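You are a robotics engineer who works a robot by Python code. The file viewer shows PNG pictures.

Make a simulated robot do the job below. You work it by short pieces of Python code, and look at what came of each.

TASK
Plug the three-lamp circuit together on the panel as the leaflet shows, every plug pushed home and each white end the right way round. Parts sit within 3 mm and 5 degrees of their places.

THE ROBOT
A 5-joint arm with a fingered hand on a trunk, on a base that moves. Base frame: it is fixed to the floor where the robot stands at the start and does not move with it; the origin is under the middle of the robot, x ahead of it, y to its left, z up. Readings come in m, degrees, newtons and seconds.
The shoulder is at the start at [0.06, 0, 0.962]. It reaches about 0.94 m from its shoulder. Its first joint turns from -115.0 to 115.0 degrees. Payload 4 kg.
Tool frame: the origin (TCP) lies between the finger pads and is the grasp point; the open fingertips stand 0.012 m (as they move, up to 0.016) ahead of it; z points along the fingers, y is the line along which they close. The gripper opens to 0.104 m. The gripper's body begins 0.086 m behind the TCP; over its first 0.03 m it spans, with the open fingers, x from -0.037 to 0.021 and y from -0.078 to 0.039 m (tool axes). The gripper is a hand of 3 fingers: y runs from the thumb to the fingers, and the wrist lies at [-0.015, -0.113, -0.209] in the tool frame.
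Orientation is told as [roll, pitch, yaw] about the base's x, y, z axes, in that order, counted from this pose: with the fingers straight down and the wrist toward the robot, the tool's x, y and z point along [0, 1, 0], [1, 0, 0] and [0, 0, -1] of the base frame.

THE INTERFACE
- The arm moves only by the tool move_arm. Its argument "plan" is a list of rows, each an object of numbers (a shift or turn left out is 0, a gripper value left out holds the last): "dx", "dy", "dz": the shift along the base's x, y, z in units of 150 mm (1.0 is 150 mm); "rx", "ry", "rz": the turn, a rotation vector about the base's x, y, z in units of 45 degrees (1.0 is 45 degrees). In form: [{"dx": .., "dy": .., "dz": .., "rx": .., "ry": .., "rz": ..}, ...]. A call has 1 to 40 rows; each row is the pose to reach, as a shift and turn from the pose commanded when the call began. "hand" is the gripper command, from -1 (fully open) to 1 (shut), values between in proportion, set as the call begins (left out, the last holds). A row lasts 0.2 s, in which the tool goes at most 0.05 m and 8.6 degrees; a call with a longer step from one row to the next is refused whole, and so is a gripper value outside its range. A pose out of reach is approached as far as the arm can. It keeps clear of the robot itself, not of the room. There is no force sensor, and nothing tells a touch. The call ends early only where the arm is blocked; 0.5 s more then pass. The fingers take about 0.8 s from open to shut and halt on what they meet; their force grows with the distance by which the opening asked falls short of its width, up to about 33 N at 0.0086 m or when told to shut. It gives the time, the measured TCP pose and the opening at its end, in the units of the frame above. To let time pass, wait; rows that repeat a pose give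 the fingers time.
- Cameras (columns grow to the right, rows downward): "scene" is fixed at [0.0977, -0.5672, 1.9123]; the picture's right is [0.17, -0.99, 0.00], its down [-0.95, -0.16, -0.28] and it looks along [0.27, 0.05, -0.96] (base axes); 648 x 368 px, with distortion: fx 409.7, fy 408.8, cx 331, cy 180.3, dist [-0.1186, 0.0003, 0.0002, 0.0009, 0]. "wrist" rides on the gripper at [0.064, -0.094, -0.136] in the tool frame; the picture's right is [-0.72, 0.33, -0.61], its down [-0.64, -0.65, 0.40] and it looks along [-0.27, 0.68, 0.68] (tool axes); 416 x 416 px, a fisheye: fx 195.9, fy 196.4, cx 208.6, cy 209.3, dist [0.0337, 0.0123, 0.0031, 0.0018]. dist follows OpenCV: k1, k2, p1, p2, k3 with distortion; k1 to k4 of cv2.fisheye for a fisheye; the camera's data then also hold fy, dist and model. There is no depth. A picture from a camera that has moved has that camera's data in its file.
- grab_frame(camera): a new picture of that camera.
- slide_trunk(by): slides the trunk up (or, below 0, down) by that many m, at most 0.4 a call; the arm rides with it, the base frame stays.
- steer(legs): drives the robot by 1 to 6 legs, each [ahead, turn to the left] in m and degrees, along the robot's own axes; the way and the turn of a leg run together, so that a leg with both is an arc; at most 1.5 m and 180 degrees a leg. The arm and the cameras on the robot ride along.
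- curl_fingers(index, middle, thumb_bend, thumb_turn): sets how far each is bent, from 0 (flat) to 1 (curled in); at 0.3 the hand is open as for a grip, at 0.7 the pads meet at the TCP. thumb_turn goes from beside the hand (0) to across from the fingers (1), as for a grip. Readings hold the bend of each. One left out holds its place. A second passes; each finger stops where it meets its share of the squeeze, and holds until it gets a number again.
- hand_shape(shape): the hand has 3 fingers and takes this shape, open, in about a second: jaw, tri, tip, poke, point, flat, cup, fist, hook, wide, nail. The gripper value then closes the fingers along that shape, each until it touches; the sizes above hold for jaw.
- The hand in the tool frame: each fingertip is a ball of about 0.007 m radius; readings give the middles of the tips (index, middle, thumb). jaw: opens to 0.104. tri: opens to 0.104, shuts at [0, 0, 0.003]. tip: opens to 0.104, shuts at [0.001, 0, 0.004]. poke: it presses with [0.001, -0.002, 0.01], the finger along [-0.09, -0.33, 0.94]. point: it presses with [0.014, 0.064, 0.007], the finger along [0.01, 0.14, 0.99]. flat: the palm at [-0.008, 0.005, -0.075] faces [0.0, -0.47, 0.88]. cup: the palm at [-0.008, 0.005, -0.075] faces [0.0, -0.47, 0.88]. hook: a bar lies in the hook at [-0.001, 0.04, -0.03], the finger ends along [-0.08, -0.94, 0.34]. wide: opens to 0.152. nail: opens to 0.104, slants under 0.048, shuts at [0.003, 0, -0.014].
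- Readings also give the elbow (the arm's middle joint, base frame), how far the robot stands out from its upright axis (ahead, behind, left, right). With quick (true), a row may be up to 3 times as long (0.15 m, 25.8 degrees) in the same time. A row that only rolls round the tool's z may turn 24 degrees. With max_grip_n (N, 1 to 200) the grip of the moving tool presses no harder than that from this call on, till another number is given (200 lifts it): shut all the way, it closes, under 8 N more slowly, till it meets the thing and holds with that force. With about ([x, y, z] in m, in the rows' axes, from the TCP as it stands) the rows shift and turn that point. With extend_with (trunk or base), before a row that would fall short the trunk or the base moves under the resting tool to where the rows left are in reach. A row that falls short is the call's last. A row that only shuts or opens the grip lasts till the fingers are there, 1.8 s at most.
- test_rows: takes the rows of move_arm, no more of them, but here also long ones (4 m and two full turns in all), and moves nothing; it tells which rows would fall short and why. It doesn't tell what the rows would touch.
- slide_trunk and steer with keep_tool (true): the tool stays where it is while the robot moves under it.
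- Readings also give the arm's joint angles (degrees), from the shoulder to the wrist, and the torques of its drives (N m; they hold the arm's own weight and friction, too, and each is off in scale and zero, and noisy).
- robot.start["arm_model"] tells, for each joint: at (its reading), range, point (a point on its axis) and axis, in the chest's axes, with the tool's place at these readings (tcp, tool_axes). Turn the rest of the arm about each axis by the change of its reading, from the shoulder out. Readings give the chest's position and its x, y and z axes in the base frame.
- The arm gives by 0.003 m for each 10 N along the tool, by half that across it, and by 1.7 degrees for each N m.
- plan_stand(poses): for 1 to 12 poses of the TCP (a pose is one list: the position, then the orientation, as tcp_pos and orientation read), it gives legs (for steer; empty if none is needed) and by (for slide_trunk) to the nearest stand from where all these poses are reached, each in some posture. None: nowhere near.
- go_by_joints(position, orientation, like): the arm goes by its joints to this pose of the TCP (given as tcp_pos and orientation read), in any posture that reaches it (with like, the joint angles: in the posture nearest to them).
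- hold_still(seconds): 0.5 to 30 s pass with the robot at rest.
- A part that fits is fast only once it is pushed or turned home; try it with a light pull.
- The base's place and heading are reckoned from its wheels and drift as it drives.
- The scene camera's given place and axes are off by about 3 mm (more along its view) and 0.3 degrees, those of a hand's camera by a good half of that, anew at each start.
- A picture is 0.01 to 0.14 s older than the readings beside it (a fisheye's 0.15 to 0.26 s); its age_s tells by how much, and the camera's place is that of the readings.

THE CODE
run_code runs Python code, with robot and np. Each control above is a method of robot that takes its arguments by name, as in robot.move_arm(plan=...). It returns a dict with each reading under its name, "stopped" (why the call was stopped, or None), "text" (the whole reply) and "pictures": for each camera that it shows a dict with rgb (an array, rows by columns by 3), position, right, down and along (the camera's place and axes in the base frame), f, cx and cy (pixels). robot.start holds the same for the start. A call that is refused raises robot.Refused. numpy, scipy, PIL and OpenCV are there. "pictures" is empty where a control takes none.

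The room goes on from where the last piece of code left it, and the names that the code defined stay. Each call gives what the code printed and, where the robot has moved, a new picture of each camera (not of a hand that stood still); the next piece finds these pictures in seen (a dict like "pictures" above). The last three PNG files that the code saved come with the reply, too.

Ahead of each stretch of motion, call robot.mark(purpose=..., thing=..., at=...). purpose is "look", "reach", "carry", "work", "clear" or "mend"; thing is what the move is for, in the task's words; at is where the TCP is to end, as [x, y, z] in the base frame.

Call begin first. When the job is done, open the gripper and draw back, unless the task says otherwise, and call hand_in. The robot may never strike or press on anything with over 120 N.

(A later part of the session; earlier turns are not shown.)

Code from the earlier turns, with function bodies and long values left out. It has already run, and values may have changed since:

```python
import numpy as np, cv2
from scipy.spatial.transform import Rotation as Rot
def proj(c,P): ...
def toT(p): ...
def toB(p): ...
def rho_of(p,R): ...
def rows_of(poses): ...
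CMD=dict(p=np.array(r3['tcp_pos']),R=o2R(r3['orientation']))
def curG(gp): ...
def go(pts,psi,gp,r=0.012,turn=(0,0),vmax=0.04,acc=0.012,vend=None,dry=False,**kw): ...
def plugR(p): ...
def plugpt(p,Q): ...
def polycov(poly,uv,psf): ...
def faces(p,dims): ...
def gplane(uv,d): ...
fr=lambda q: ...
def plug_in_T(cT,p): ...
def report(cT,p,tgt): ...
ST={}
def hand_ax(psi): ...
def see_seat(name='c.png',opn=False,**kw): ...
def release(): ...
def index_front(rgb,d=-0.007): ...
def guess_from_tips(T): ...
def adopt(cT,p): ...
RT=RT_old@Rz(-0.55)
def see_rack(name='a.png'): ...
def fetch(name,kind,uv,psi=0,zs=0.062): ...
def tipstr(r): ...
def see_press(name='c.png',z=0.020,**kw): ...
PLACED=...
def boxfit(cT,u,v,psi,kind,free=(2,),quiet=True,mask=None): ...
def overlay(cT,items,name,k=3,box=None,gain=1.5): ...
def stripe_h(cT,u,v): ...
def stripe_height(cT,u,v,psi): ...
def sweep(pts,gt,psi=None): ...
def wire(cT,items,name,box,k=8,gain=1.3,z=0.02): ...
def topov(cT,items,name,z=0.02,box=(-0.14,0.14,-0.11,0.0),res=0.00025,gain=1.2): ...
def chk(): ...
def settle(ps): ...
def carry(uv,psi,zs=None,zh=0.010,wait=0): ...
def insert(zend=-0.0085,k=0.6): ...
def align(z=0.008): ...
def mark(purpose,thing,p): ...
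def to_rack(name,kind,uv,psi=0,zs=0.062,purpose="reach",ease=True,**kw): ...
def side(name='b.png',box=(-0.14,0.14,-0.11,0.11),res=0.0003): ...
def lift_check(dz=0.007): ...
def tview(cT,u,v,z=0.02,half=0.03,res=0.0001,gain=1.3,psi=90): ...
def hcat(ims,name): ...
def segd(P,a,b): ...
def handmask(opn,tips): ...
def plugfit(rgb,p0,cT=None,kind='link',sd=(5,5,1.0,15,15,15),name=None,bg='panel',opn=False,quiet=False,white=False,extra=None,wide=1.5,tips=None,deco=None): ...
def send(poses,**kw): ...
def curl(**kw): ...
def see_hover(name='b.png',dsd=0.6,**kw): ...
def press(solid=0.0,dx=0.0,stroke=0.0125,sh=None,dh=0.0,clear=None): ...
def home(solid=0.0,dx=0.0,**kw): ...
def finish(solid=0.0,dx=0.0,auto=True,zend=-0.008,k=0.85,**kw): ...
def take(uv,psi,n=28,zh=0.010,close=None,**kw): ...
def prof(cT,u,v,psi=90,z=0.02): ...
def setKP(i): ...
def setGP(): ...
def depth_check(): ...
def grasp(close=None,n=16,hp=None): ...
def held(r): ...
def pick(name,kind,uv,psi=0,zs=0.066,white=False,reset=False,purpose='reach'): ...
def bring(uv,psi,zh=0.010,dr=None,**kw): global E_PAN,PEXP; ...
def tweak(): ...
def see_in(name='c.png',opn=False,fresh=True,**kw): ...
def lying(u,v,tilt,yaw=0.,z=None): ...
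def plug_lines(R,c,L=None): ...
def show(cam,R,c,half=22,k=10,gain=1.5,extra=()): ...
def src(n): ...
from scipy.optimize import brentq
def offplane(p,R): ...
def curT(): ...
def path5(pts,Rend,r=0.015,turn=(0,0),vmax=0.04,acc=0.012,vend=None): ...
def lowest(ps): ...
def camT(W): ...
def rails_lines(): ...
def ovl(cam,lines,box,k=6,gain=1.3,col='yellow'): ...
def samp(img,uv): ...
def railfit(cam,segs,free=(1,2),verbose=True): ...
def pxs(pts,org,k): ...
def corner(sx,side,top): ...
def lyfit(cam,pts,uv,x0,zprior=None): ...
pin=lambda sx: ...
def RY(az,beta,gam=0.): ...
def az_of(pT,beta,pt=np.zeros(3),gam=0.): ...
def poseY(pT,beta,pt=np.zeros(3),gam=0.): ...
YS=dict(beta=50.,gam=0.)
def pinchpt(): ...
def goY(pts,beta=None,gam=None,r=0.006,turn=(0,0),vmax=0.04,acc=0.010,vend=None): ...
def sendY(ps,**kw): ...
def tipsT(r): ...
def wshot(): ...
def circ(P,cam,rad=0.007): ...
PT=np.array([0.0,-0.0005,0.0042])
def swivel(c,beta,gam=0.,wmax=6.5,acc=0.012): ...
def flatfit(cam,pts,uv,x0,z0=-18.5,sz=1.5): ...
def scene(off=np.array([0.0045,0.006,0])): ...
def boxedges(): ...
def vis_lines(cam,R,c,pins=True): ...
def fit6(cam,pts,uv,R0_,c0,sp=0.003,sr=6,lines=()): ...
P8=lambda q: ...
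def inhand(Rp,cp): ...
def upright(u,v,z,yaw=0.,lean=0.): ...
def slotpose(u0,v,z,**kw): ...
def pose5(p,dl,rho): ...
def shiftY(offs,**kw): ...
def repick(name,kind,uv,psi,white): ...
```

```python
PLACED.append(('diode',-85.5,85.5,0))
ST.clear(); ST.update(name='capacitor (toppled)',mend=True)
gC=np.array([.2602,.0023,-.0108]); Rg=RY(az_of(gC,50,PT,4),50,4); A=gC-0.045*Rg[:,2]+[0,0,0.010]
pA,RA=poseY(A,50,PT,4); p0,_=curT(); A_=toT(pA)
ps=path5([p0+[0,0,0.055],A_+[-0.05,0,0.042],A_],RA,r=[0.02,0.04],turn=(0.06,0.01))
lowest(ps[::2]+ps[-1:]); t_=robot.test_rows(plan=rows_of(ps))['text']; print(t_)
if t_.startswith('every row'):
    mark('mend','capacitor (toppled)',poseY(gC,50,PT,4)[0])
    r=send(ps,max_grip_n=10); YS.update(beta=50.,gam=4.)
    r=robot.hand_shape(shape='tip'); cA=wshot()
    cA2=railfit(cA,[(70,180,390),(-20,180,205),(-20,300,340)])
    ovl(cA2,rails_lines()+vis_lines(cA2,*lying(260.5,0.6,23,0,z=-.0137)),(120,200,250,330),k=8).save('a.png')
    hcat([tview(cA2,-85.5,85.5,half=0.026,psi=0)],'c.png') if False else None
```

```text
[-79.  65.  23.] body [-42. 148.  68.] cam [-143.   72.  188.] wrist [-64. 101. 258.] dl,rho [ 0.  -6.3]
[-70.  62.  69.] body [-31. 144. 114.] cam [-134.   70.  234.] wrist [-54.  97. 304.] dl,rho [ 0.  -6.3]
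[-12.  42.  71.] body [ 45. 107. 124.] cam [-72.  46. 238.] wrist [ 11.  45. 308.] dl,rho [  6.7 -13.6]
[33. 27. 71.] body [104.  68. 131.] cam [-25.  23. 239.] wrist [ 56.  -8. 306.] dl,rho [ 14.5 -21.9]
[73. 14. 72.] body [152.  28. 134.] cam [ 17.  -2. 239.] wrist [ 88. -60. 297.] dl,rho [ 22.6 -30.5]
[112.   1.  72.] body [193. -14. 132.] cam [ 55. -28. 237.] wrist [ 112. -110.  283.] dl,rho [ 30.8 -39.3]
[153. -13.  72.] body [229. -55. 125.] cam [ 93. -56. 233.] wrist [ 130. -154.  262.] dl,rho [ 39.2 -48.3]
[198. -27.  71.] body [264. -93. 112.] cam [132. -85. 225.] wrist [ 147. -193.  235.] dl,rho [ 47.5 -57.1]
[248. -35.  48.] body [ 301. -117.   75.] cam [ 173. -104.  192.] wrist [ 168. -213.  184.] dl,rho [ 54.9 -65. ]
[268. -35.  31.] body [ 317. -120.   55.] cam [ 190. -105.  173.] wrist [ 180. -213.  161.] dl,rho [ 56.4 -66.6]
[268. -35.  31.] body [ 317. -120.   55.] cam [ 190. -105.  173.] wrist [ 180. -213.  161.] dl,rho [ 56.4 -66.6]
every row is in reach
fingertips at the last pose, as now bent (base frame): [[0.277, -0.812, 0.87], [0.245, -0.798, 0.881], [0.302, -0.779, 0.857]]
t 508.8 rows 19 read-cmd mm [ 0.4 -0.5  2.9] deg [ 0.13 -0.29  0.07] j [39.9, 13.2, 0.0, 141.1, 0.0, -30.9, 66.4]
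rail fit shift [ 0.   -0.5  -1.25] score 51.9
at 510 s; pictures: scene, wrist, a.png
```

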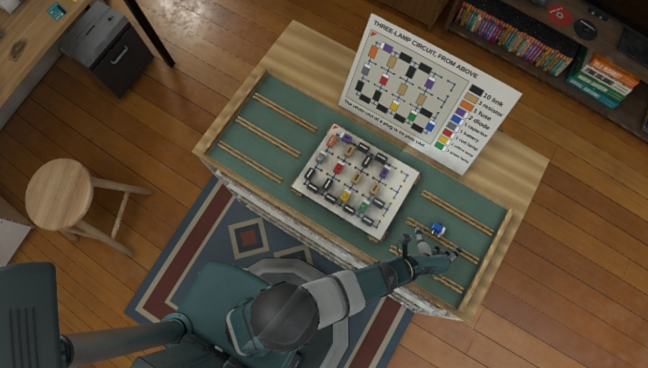

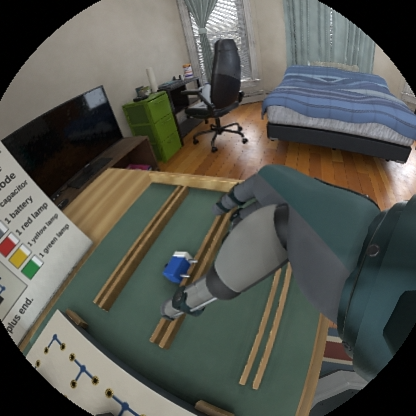

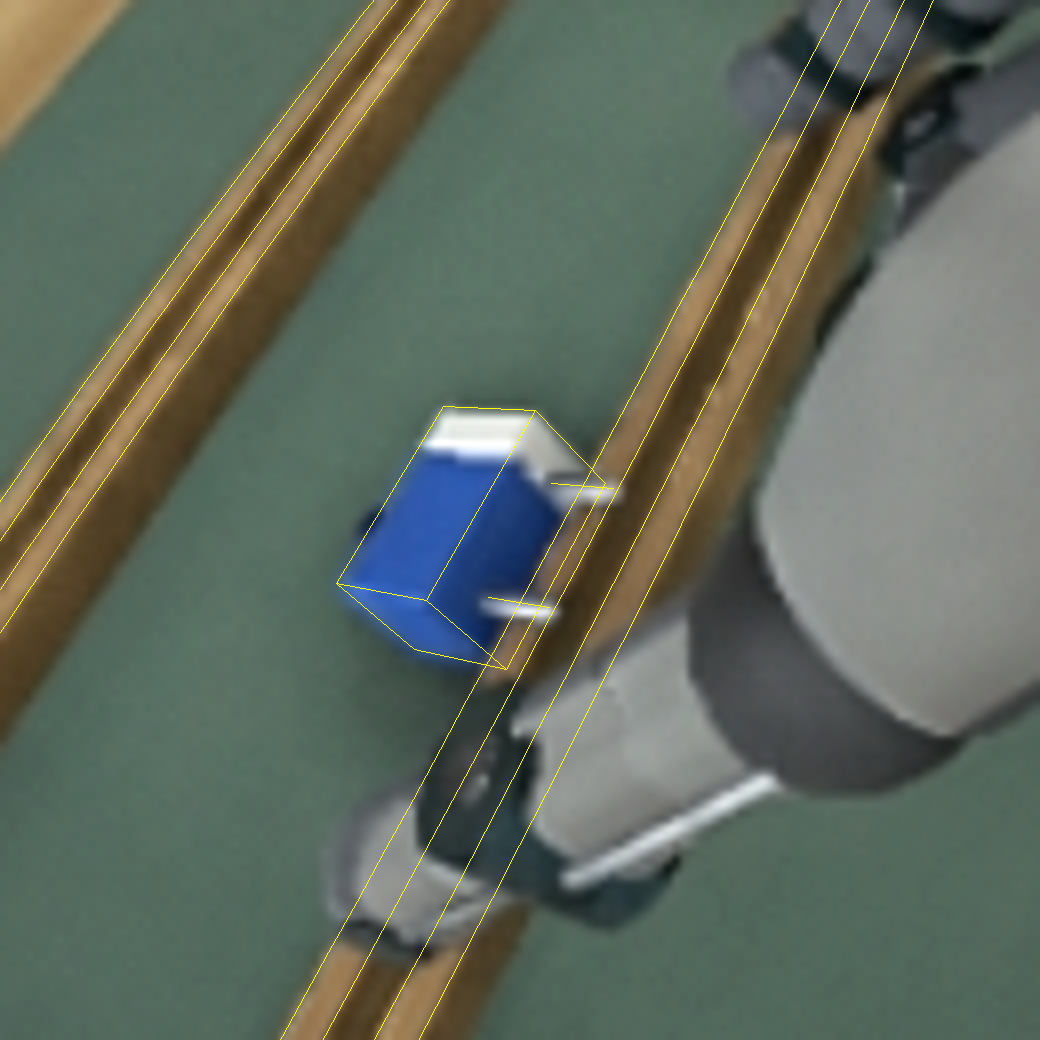

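```python
gC=np.array([.2594,.0027,-.0100]); Rg=RY(az_of(gC,50,PT,4),50,4)
ps=goY([gC-0.006*Rg[:,2]+[0,0,0.010],gC],50,4,r=0.008,vend=lambda rem,m:0.003+0.5*rem)
t_=robot.test_rows(plan=rows_of(ps))['text']; print(t_); assert t_.startswith('every row')
r=sendY(ps,hand=0.19,max_grip_n=10)
r=sendY([(CMD['p'],CMD['R'])],hand=1,max_grip_n=5); T_=tipsT(r); print(np.round(T_*1e3,1))
cB=wshot()
ovl(cB,vis_lines(cB,*lying(259.6,1.1,23,0,z=-.0125))+[circ(T_[0],cB),circ(T_[2],cB)],(150,200,250,300),k=9).save('a.png')
```

```text
every row is in reach
fingertips at the last pose, as now bent (base frame): [[0.31, -0.876, 0.811], [0.283, -0.807, 0.84], [0.338, -0.762, 0.82]]
t 513.5 rows 6 read-cmd mm [-0.4  0.2  4.1] deg [ 0.08  0.11 -0.09] j [37.0, 22.6, 0.0, 136.4, 0.0, -35.4, 66.8]
width 0.0396 [[0.3, 25.5, 3.4], [0.1, -28.2, 2.6]] [0.44, -14.17, -0.2, -3.64, -0.02, -1.02, 0.04]
t 514.8 rows 1 read-cmd mm [-0.3  0.1  4.4] deg [ 0.3   0.04 -0.2 ] j [37.0, 22.6, 0.0, 136.4, 0.0, -35.4, 66.8]
width 0.0283 [[0.2, 22.5, 3.8], [0.0, -21.8, 2.9]] [0.14, -13.97, -0.16, -3.72, -0.05, -0.74, 0.04]
[[282.2   5.8 -11.2]
 [265.8 -45.   18.3]
 [238.6  -1.3  -7.7]]
at 515 s; pictures: scene, wrist, a.png
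```

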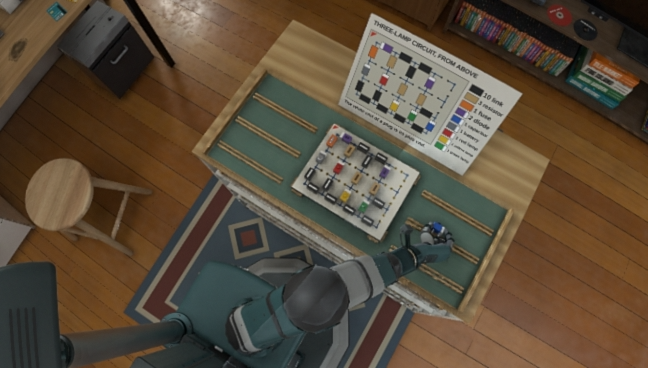

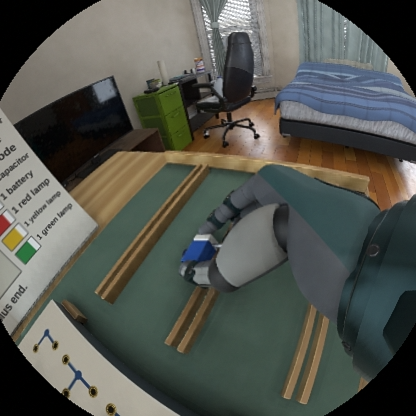

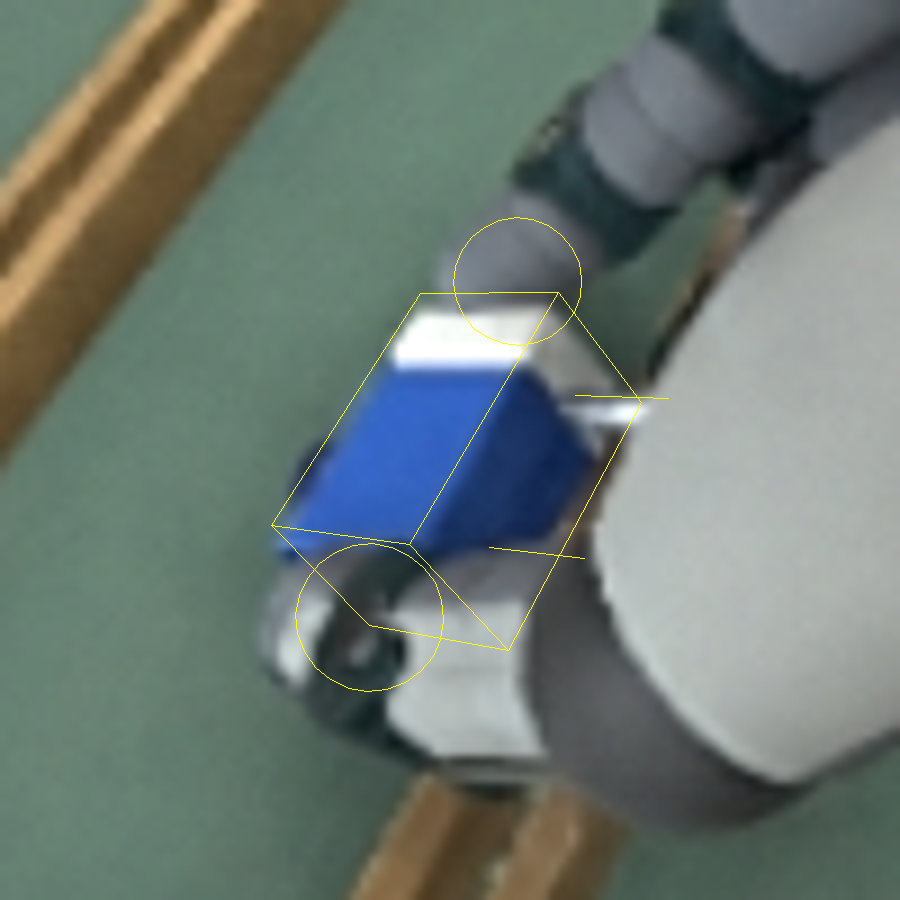

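```python
sC=np.array([.300,.029,-.0104])
mark('mend','capacitor (toppled): lay it flat, clear of the rail',poseY(sC,50,PT,4)[0])
ps=goY([gC+[0,0.002,0.009],sC+[-0.002,-0.001,0.009],sC],50,4,r=0.008,acc=0.007)
r=sendY(ps)
cC=np.array([.300,.0248,-.0148])
ps=goY([cC],48,0,acc=0.004)
r=sendY([(CMD['p'],CMD['R'])]*2+settle(ps),hand=0.30); T_=tipsT(r); print(np.round(T_*1e3,1))
cB=wshot(); print(az_of(cC,48,PT))
hcat([ovl(cB,[],(150,200,250,300),k=8),ovl(cB,rails_lines()+vis_lines(cB,*lying(299.5,25,0,-2,z=-.018))+[circ(T_[0],cB),circ(T_[2],cB)],(150,200,250,300),k=8)],'a.png')
```

```text
t 516.5 rows 6 read-cmd mm [0.  0.  3.3] deg [ 0.11 -0.09  0.19] j [38.9, 26.9, 0.0, 128.0, 0.0, -31.3, 66.5]
width 0.0269 [[-0.4, 21.3, 3.7], [0.2, -21.9, 2.6]] [0.75, -14.51, -0.28, -3.76, -0.02, -0.71, -0.04]
t 519.1 rows 9 read-cmd mm [0.3 0.5 4.1] deg [ 0.1   0.02 -0.08] j [39.1, 27.4, 0.0, 128.9, 0.0, -34.1, 61.7]
width 0.0362 [[-0.4, 26.4, 3.2], [0.2, -27.2, 2.9]] [0.09, -14.93, -0.16, -4.4, -0.04, -0.89, 0.06]
[[326.7  28.  -14.4]
 [303.2 -19.1  12.9]
 [273.7  19.9 -13.8]]
81.1222703696591
at 519 s; pictures: scene, wrist, a.png
```

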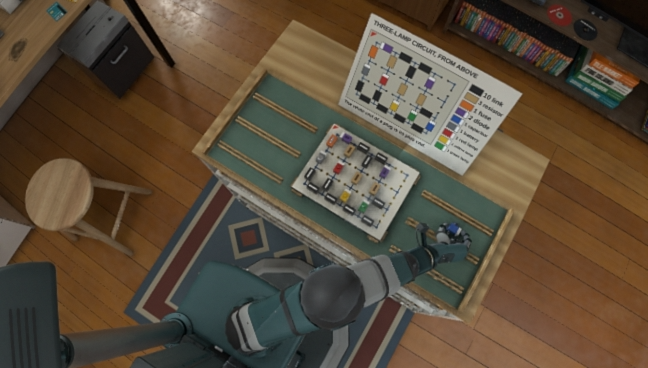

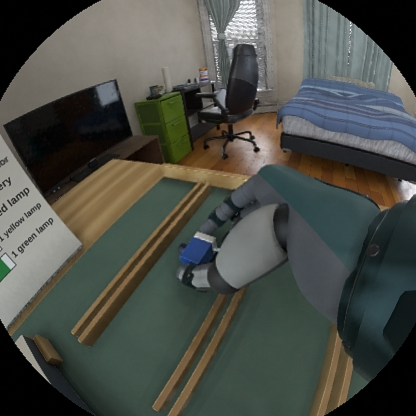

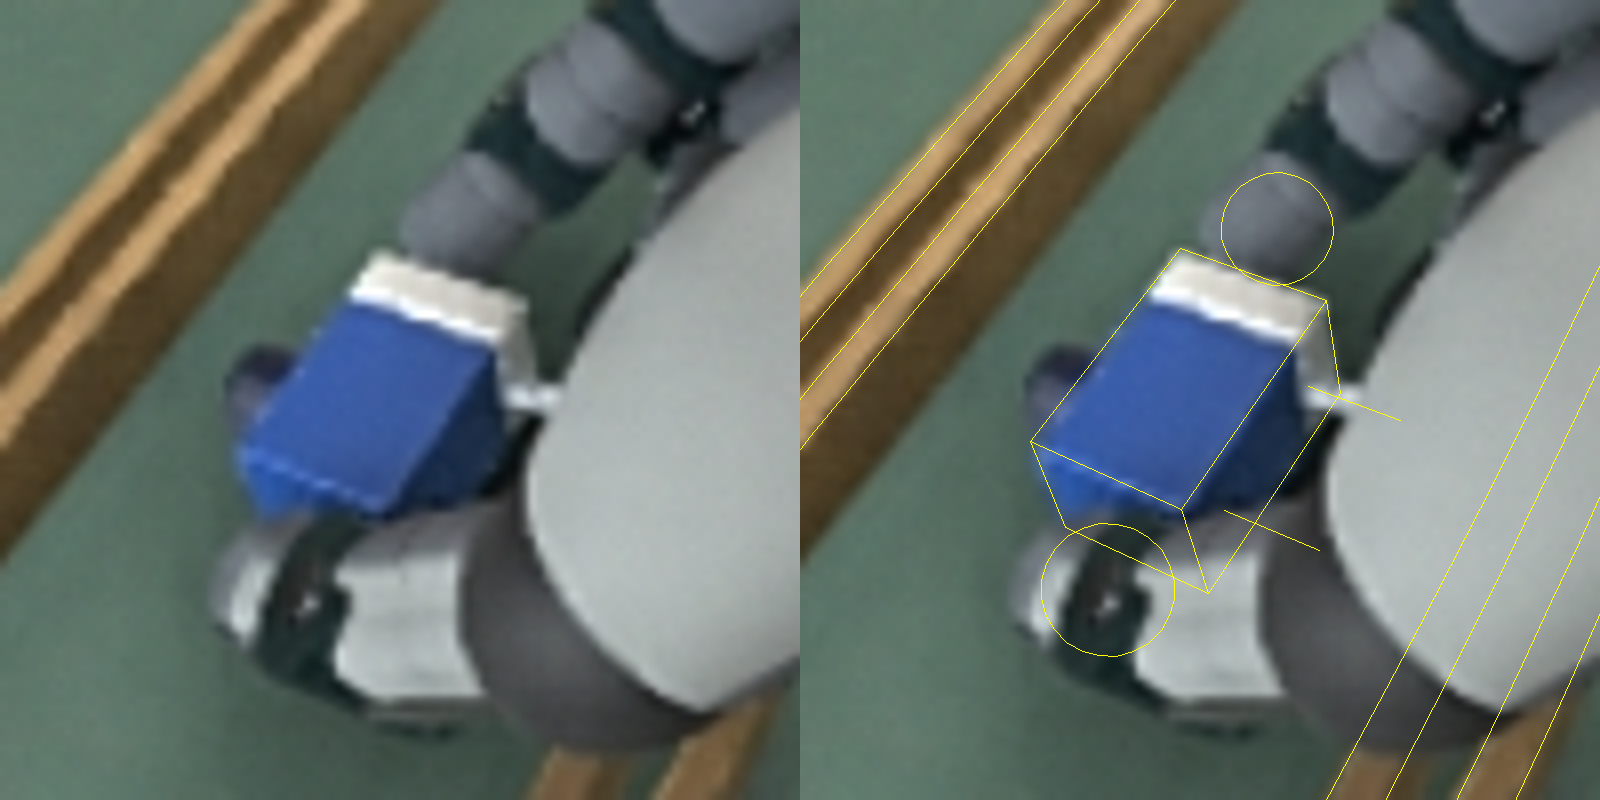

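```python
cC2=np.array([.2990,.0253,-.0152])
mark('mend','capacitor (toppled): turn its pins away from the robot',poseY(cC2,-48,PT,0)[0])
ps=swivel(cC2,-48,wmax=6.8); lowest(ps[-1:]); ps=[(CMD['p'],CMD['R'])]*2+settle(ps); print(len(ps))
t_=robot.test_rows(plan=rows_of(ps))['text']; print(t_); assert t_.startswith('every row')
r=sendY(ps,hand=0.365,max_grip_n=1.5); T_=tipsT(r); print(np.round(T_*1e3,1))
cB=wshot(); az=az_of(cC2,-48,PT); print('az',az)
hcat([ovl(cB,[],(150,200,250,300),k=8,gain=1.8),ovl(cB,rails_lines()+vis_lines(cB,*lying(299.8,24.3,0,90-az-17,z=-.0195))+[circ(T_[0],cB),circ(T_[2],cB)],(150,200,250,300),k=8,gain=1.8)],'a.png')
```

```text
[296.  25. -12.] body [241. -71.  30.] cam [ 181. -103.   31.] wrist [ 185. -122.  139.] dl,rho [57.7 61.5]
28
every row is in reach
fingertips at the last pose, as now bent (base frame): [[0.358, -0.868, 0.809], [0.332, -0.833, 0.85], [0.305, -0.861, 0.81]]
t 525.0 rows 28 read-cmd mm [1.  0.1 3.1] deg [ 0.03 -0.1  -0.05] j [32.2, 25.5, 0.0, 126.0, 0.0, -29.3, -61.7]
width 0.0317 [[-0.9, 23.4, 3.9], [0.9, -25.4, 2.9]] [-0.22, -14.92, -0.17, -4.85, -0.04, -0.82, 0.1]
[[293.2  48.5 -14.3]
 [269.   13.5  25.5]
 [304.    0.8 -15. ]]
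az -15.055085711236694
at 525 s; pictures: scene, wrist, a.png
```

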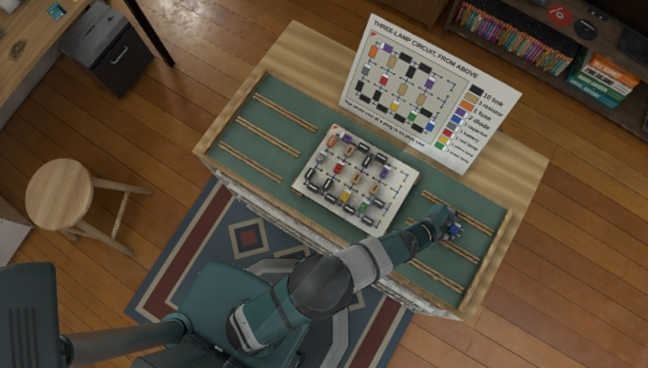

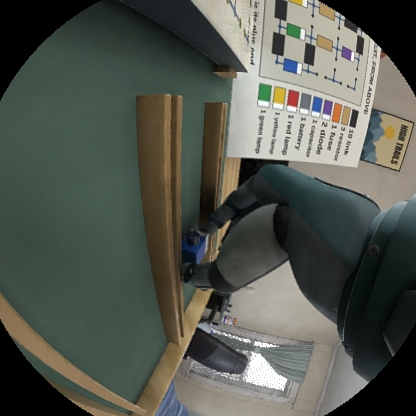

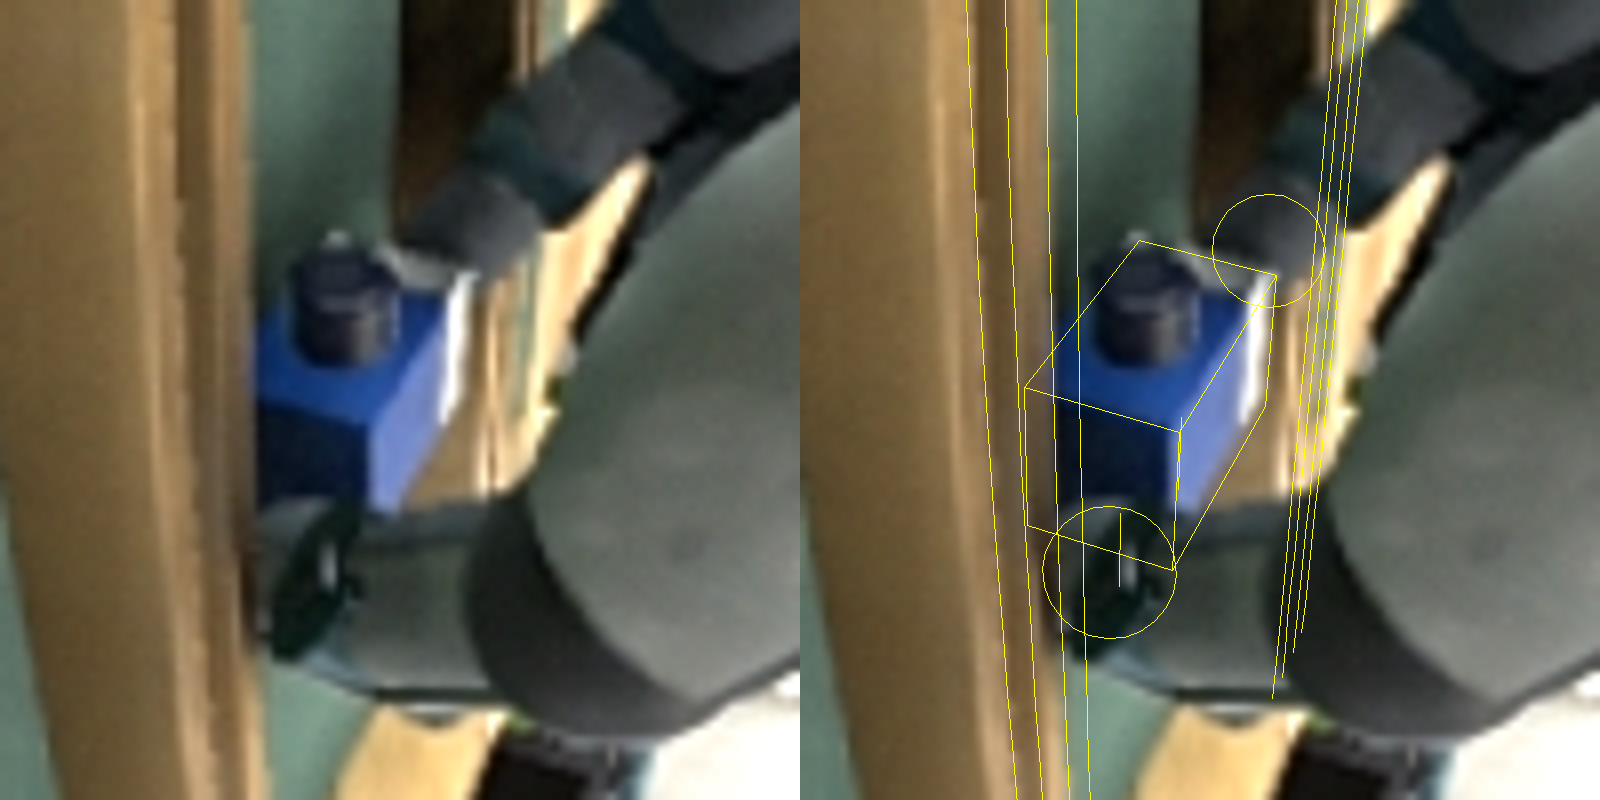

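```python
cC3=np.array([.2972,.0251,-.0174])
ps=swivel(cC3,-31,wmax=7)
r=sendY([(CMD['p'],CMD['R'])]+ps,hand=0.29,max_grip_n=8)
r=sendY([(CMD['p'],CMD['R'])],hand=1,max_grip_n=8); T_=tipsT(r); print(np.round(T_*1e3,1))
cB=wshot(); p,R=curT(); Rp,cp=R@YS['Rh'],p+R@YS['ch']
hcat([ovl(cB,[],(150,200,250,300),k=8,gain=1.8),ovl(cB,vis_lines(cB,Rp,cp)+[circ(T_[0],cB),circ(T_[2],cB)],(150,200,250,300),k=8,gain=1.8)],'a.png')
```

```text
t 527.2 rows 8 read-cmd mm [0.5 1.  4.2] deg [-0.1  -0.01 -0.02] j [33.1, 24.6, 0.0, 118.6, 0.0, -10.0, -45.0]
width 0.0337 [[0.3, 25.3, 4.1], [0.1, -26.0, 4.0]] [0.31, -15.12, -0.2, -5.22, -0.05, -0.77, 0.09]
t 528.3 rows 1 read-cmd mm [0.5 1.1 4.1] deg [-0.1  -0.01 -0.02] j [33.1, 24.6, 0.0, 118.6, 0.0, -10.0, -45.0]
width 0.0256 [[-0.7, 19.1, 4.0], [-0.3, -21.6, 3.3]] [0.13, -15.71, -0.13, -5.51, -0.05, -0.79, 0.08]
[[296.4  44.7 -16.9]
 [276.5  20.4  35.4]
 [298.4   4.  -16.5]]
at 528 s; pictures: scene, wrist, a.png
```

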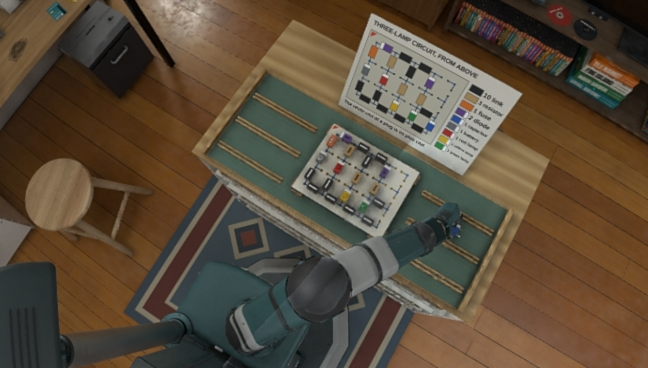

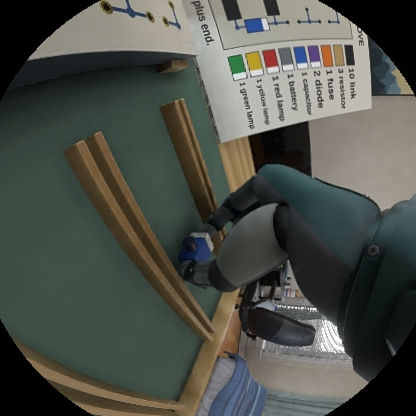

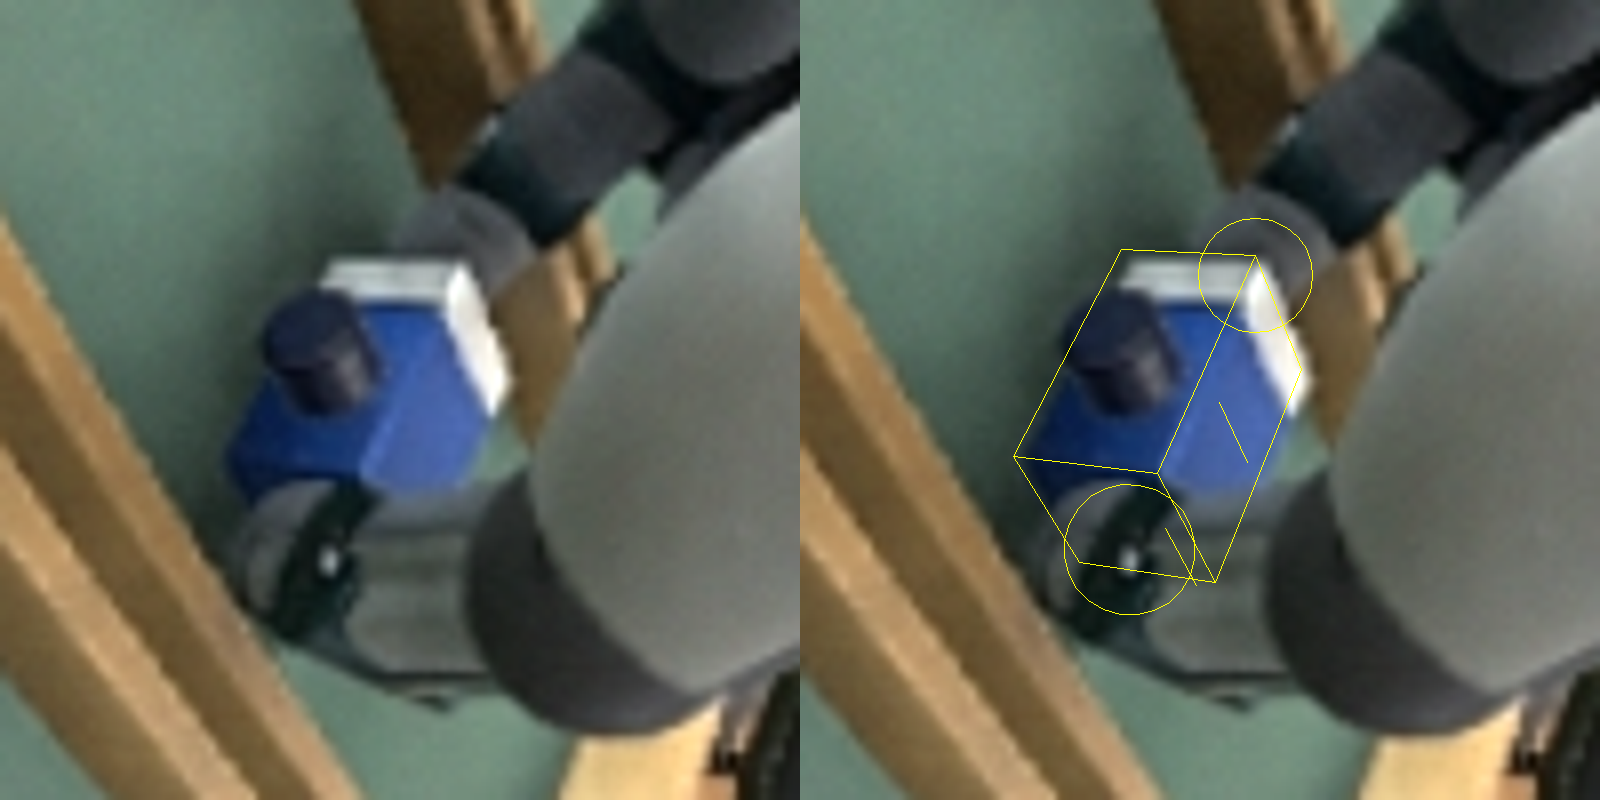

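```python
Rp,cp=fit6(cB,[corner(1,-1,1),corner(1,1,1),corner(1,1,0),corner(-1,-1,1),corner(-1,1,1)],P8([(330,254),(468,258),(515,380),(222,460),(362,474)]),Rp,cp,sp=0.0012,sr=4,lines=[(corner(1,1,0),corner(-1,1,0),P8([(466,480)]))])
inhand(Rp,cp); print(np.round(YS['Rh'],3),YS['ch'])
uS,pS,RS=slotpose(.34,-.0193,.016); print(uS)
if abs(uS-.345)>0.012:
    uS=.345; yw=brentq(lambda y:offplane(*upright(uS,-.0193,.016,yaw=y)),-10,10); print('yaw',yw); pS,RS=upright(uS,-.0193,.016,yaw=yw); assert abs(yw)<2.5
p0,_=curT(); mark('mend','capacitor (toppled): stand it in the rack',toB(pS-[0,0,0.016]))
ps=path5([p0+[0,0,0.048],pS+[0,0.003,0.020],pS],RT@RS,r=[0.03,0.016],turn=(0.020,0.008),vend=lambda rem,m:0.008+0.8*m)
lowest(ps[::3]+ps[-1:]); err=np.degrees(Rot.from_matrix(ps[-1][1]@(RT@RS).T).magnitude()); print(err)
t_=robot.test_rows(plan=rows_of(ps))['text']; print(t_)
if t_.startswith('every row') and err<0.3:
    r=send(settle(ps)); T_=tipsT(r); print(r['grip_width'],r['fingertips'])
    cB=wshot(); p,R=curT(); Rp,cp=R@YS['Rh'],p+R@YS['ch']
    hcat([ovl(cB,[],(150,200,250,300),k=8),ovl(cB,rails_lines()+vis_lines(cB,Rp,cp),(150,200,250,300),k=8)],'a.png')
```

```text
shift [ 0.5 -0.2  1.1] rot [ 0.7 -1.1 -1.3] rms px 0.26 tips (long,A,p) [[22.1, 2.1, -0.8], [-18.6, 2.1, 0.2]]
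[[-0.03  -0.52  -0.854]
 [ 0.999  0.011 -0.042]
 [ 0.031 -0.854  0.519]] [ 0.0004 -0.003   0.0055]
0.3386334564330072
[295.  25.  -7.] body [238. -57.  56.] cam [177. -77.  76.] wrist [208. -94. 180.] dl,rho [46.8 45. ]
[297.  23.  21.] body [234. -56.  81.] cam [173. -68. 108.] wrist [ 212. -105.  203.] dl,rho [49.3 30.9]
[305.  15.  33.] body [233. -58.  91.] cam [177. -60. 129.] wrist [ 220. -128.  203.] dl,rho [53.3  8.7]
[315.   5.  36.] body [ 277. -101.   83.] cam [190. -60. 143.] wrist [ 224. -153.  189.] dl,rho [ 57.3 -13.6]
[326.  -5.  37.] body [ 270. -110.   66.] cam [210. -71. 154.] wrist [ 226. -178.  167.] dl,rho [ 61.4 -36.1]
[338. -18.  35.] body [ 265. -114.   50.] cam [233. -93. 157.] wrist [ 225. -201.  138.] dl,rho [ 65.5 -58.7]
[342. -24.  19.] body [ 262. -116.   28.] cam [ 241. -106.  140.] wrist [ 223. -209.  110.] dl,rho [ 67.1 -68. ]
[342. -24.  19.] body [ 262. -116.   28.] cam [ 241. -106.  140.] wrist [ 223. -209.  110.] dl,rho [ 67.1 -68. ]
1.7597813055912162e-14
every row is in reach
fingertips at the last pose, as now bent (base frame): [[0.265, -0.904, 0.841], [0.226, -0.862, 0.862], [0.281, -0.866, 0.84]]
t 532.6 rows 21 read-cmd mm [0.5 0.3 4.9] deg [-0.12 -0.29  0.1 ] j [45.4, 25.6, 0.0, 135.1, 0.0, -47.9, 67.6]
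0.0255 [[-0.0007, 0.0191, 0.004], [-0.01, -0.0024, -0.059], [-0.0003, -0.0216, 0.0033]]
at 533 s; pictures: scene, wrist, a.png
```

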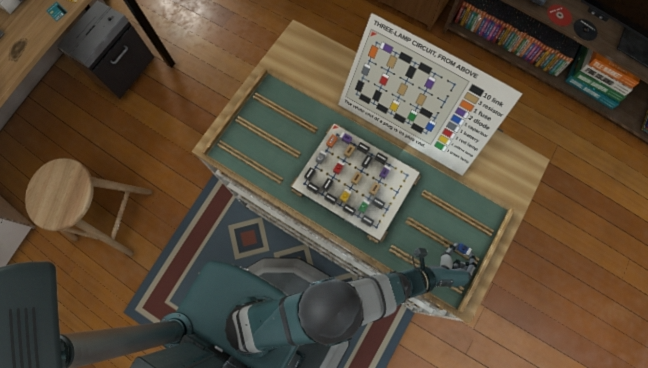

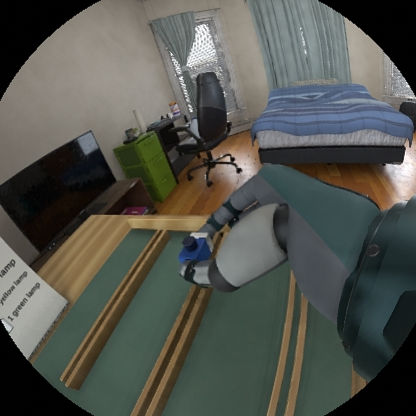

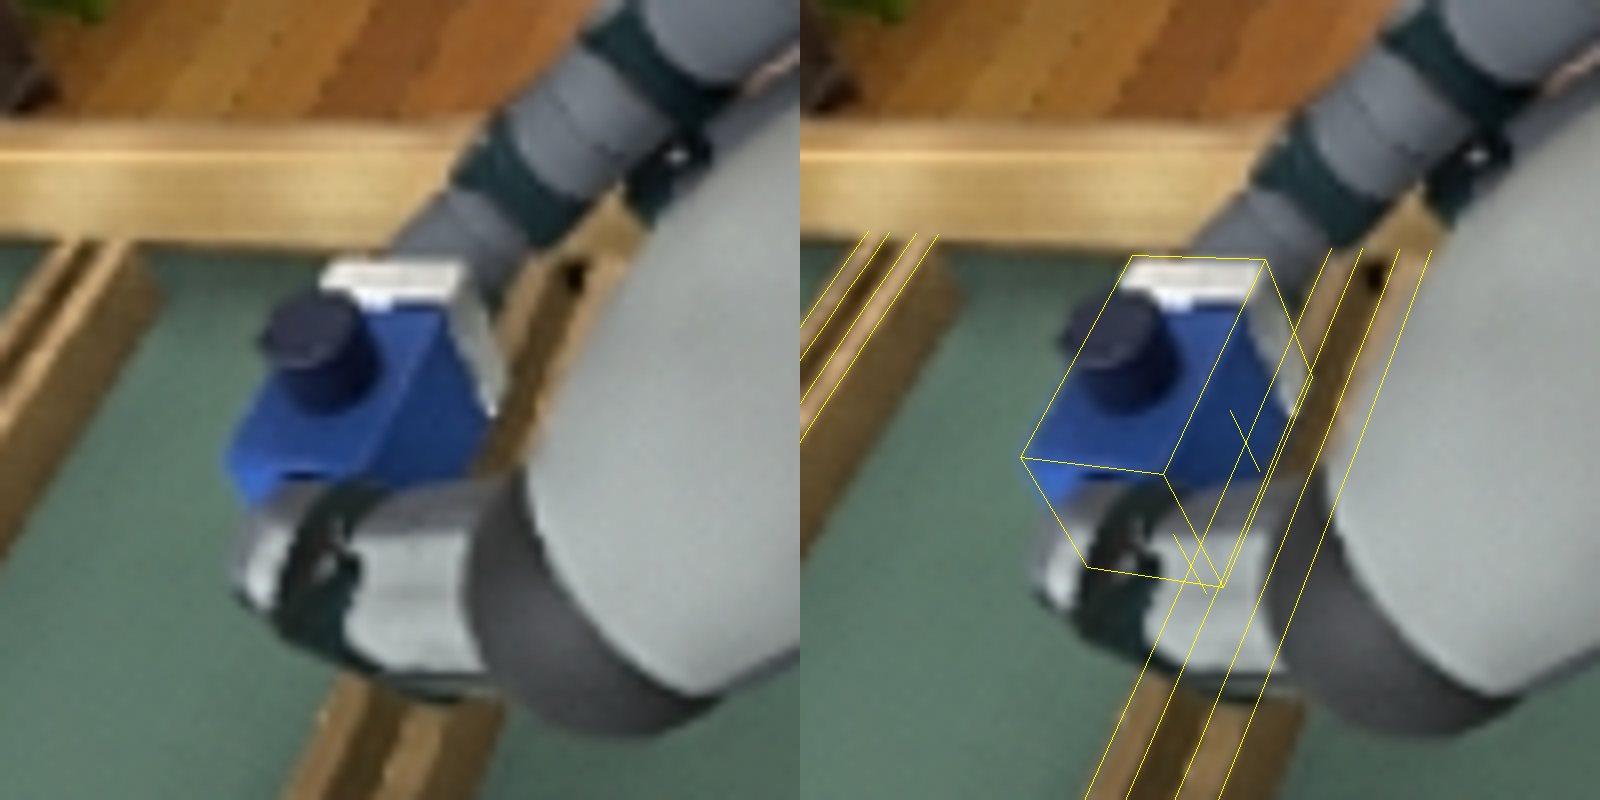

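```python
cB2=railfit(cB,[(70,190,390),(-20,185,300),(-110,250,340)]); sh_=cB2['position']-cB['position']
pn=(np.array([pin(1),pin(-1)])@Rp.T+cp+sh_)*1e3; print('pins',np.round(pn,1))
dv=-20.3-pn[:,1].mean(); dz=-22.0-pn[:,2].mean(); print(dv,dz); assert abs(dv)<2.5 and -18<dz<-13
tq0=np.array(r['joint torques'])
ps=shiftY([(0,0.7*dv,-2),(0,dv,-5.5),(0,dv,-9),(0,dv,-12.5),(0,dv,dz)])
r=send(settle(ps)); T_=tipsT(r); print(r['grip_width'],r['fingertips'],np.round(np.array(r['joint torques'])-tq0,2))
cB=wshot(); p,R=curT(); Rp,cp=R@YS['Rh'],p+R@YS['ch']; print(cp)
hcat([ovl(cB,[],(150,200,250,300),k=8),ovl(cB,rails_lines()+vis_lines(cB,Rp,cp),(150,200,250,300),k=8)],'a.png')
```

```text
rail fit shift [ 0.  -0.5  0. ] score 72.3
pins [[348.1 -19.8  -6. ]
 [329.1 -19.8  -6. ]]
-0.49999999999999645 -16.000000000000032
t 534.3 rows 7 read-cmd mm [-0.9  0.5  3.9] deg [ 0.28 -0.09  0.06] j [45.3, 28.6, 0.0, 134.9, 0.0, -50.8, 68.0]
0.0255 [[-0.0007, 0.0191, 0.004], [-0.0086, -0.0024, -0.0588], [-0.0003, -0.0216, 0.0033]] [-0.43 -0.28 -0.25  0.45  0.01 -0.25  0.02]
[ 0.3386 -0.0198  0.    ]
at 534 s; pictures: scene, wrist, a.png
```

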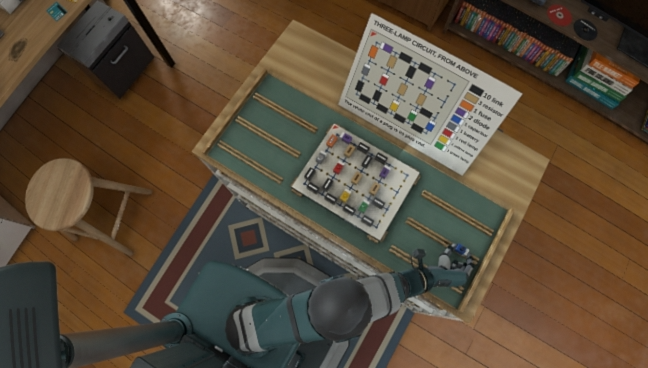

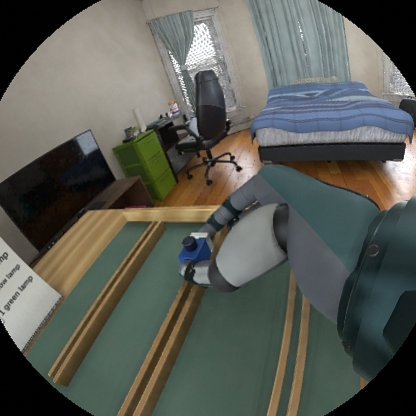

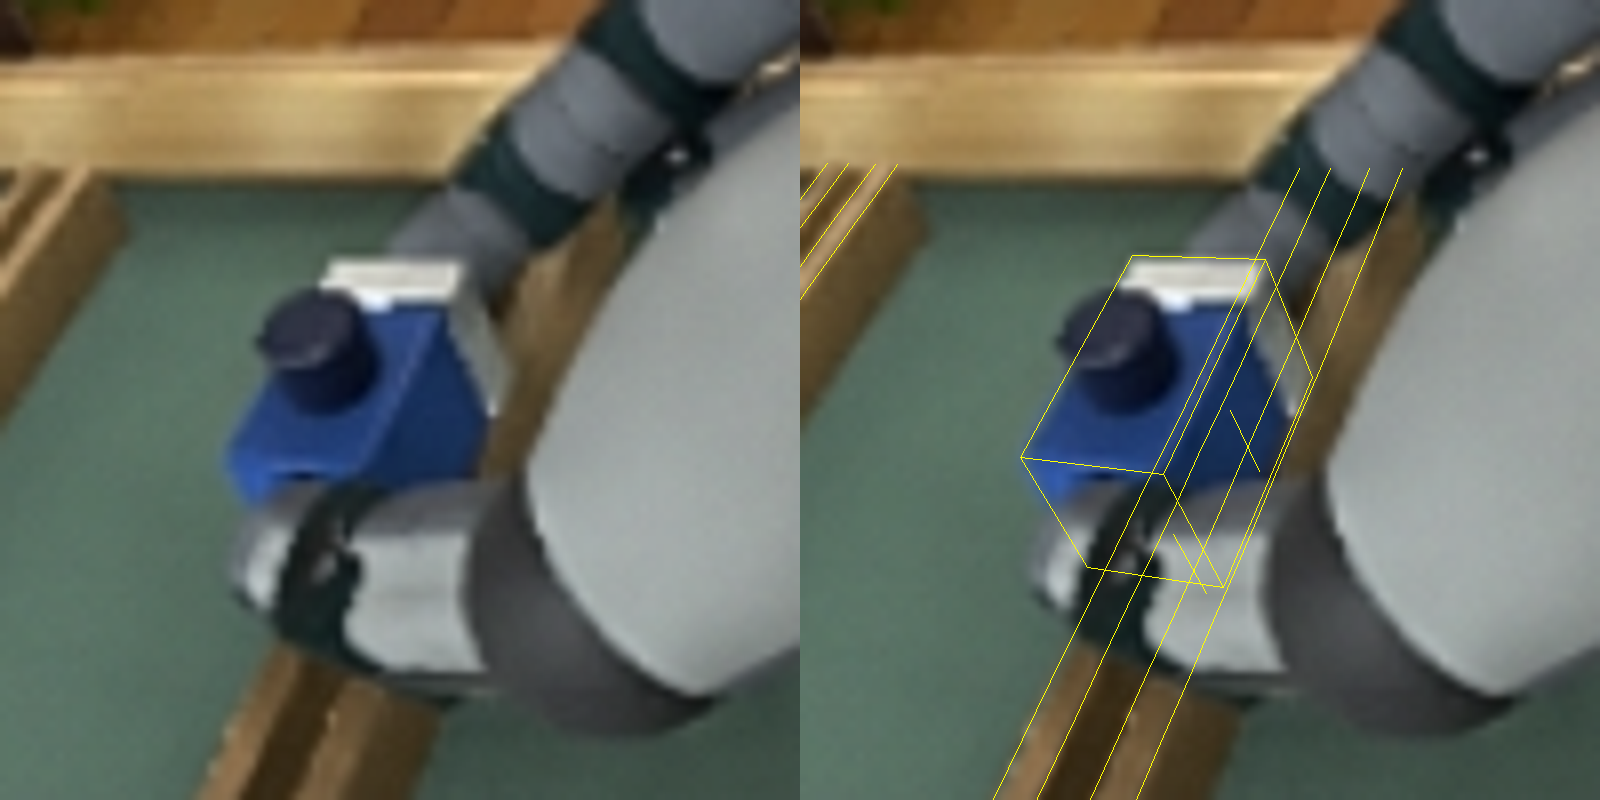

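```python
p0,R_=curT(); pE=p0+[0,-0.012,0.042]
mark('mend','capacitor (let go in the rack)',toB(pE))
d_,rh_,_=rho_of(CMD['p'],CMD['R'])
ps=path5([p0+[0,-0.004,0.016],pE],pose5(toB(pE),d_-8,rh_-6),r=0.01,turn=(0.016,0))
r=send([(CMD['p'],CMD['R'])]*3+settle(ps),hand=0.22); print(r['grip_width']); cB=wshot()
Ru,cu=np.diag([1.,-1,-1]),np.array([.3386,-.020,-.002])
cS=scene(); uv=proj(cS,cu).astype(int)
hcat([ovl(cB,vis_lines(cB,Ru,cu,False),(150,230,250,330),k=8),ovl(cS,vis_lines(cS,Ru,cu,False),(uv[0]-22,uv[1]-22,uv[0]+22,uv[1]+22),k=18,gain=1.5)],'a.png')
```

```text
t 537.1 rows 10 read-cmd mm [0.5 0.7 6.1] deg [-0.08 -0.16  0.01] j [46.2, 16.7, 0.0, 134.8, 0.0, -30.7, 73.8]
0.0391
at 537 s; pictures: scene, wrist, a.png
```

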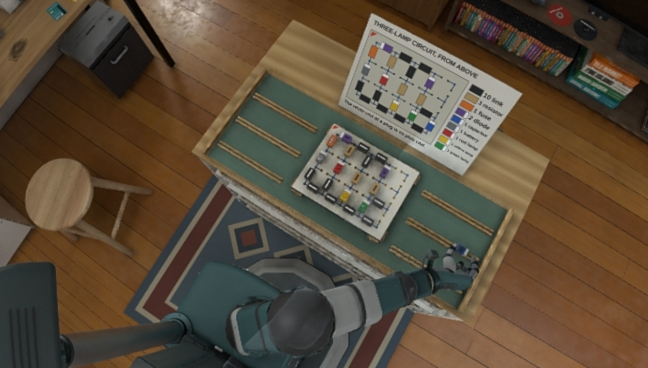

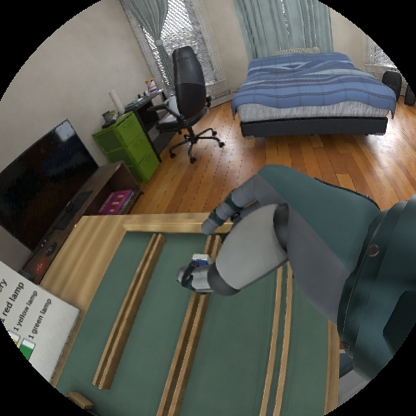

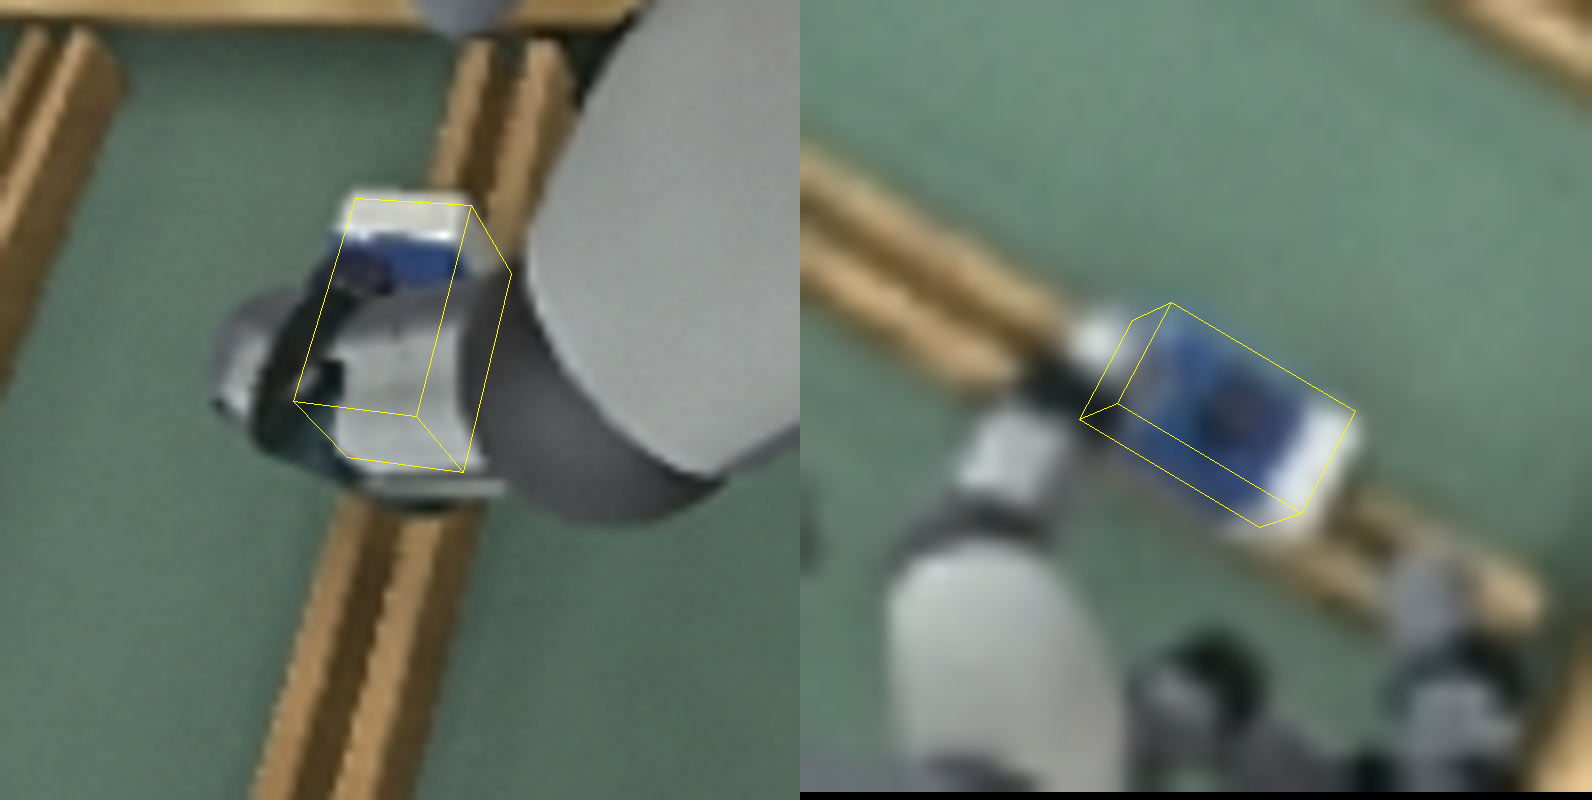

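```python
ok=repick('capacitor','cap',(341,-20),-180,True)
```

```text
[341. -36.  45.] body [ 374. -131.   56.] cam [ 260. -107.  186.] wrist [ 229. -209.  164.] dl,rho [ 58.1 -75.1]
[339. -32.  43.] body [ 361. -131.   49.] cam [293. -90. 204.] wrist [ 244. -187.  197.] dl,rho [ 45.7 -88.9]
[337. -30.  39.] body [ 338. -130.   49.] cam [337. -68. 212.] wrist [ 268. -151.  232.] dl,rho [  29.1 -107.5]
[337. -29.  34.] body [ 314. -124.   61.] cam [377. -49. 205.] wrist [ 298. -104.  256.] dl,rho [  12.4 -126.3]
[337. -29.  28.] body [ 300. -112.   73.] cam [401. -36. 193.] wrist [322. -64. 263.] dl,rho [   0.  -140.1]
[337. -29.  22.] body [ 300. -112.   67.] cam [401. -36. 187.] wrist [322. -64. 257.] dl,rho [  -0.  -140.1]
every row is in reach
fingertips at the last pose, as now bent (base frame): [[0.249, -0.872, 0.826], [0.247, -0.861, 0.887], [0.289, -0.889, 0.86]]
t 541.2 rows 14 read-cmd mm [-0.2 -0.5  5.3] deg [ 0.    0.08 -0.24] j [42.4, 27.9, 0.0, 95.8, 0.0, 56.4, 140.3]
0.0065 [[3.0, 16.6, -5.5], [2.7, 0.1, -18.4]]
t 542.1 rows 1 read-cmd mm [-0.2 -0.5  5.3] deg [ 0.    0.08 -0.14] j [42.4, 27.9, 0.0, 95.8, 0.0, 56.3, 140.2]
shut 0.0001 [[4.2, 12.8, -7.5], [2.6, 3.8, -15.8]] [0.76, 0.94, 0.51, 1.0]
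open 0.005 [[3.4, 12.5, -8.8], [4.2, -6.6, -15.9]] [0.76, 0.96, 0.5, 1.0]
plug [  5.55 -10.44  13.95   0.12   0.25   1.09] rms 7.3 tip [  5.69 -10.5   45.95]
plug minus expected [ 1.55 -1.64 -0.05  0.12  0.25  1.09]
e by plug [-1.55 -1.64 -0.05]
rack ok True fingers ok True
at 543 s; pictures: scene, wrist, a.png
```

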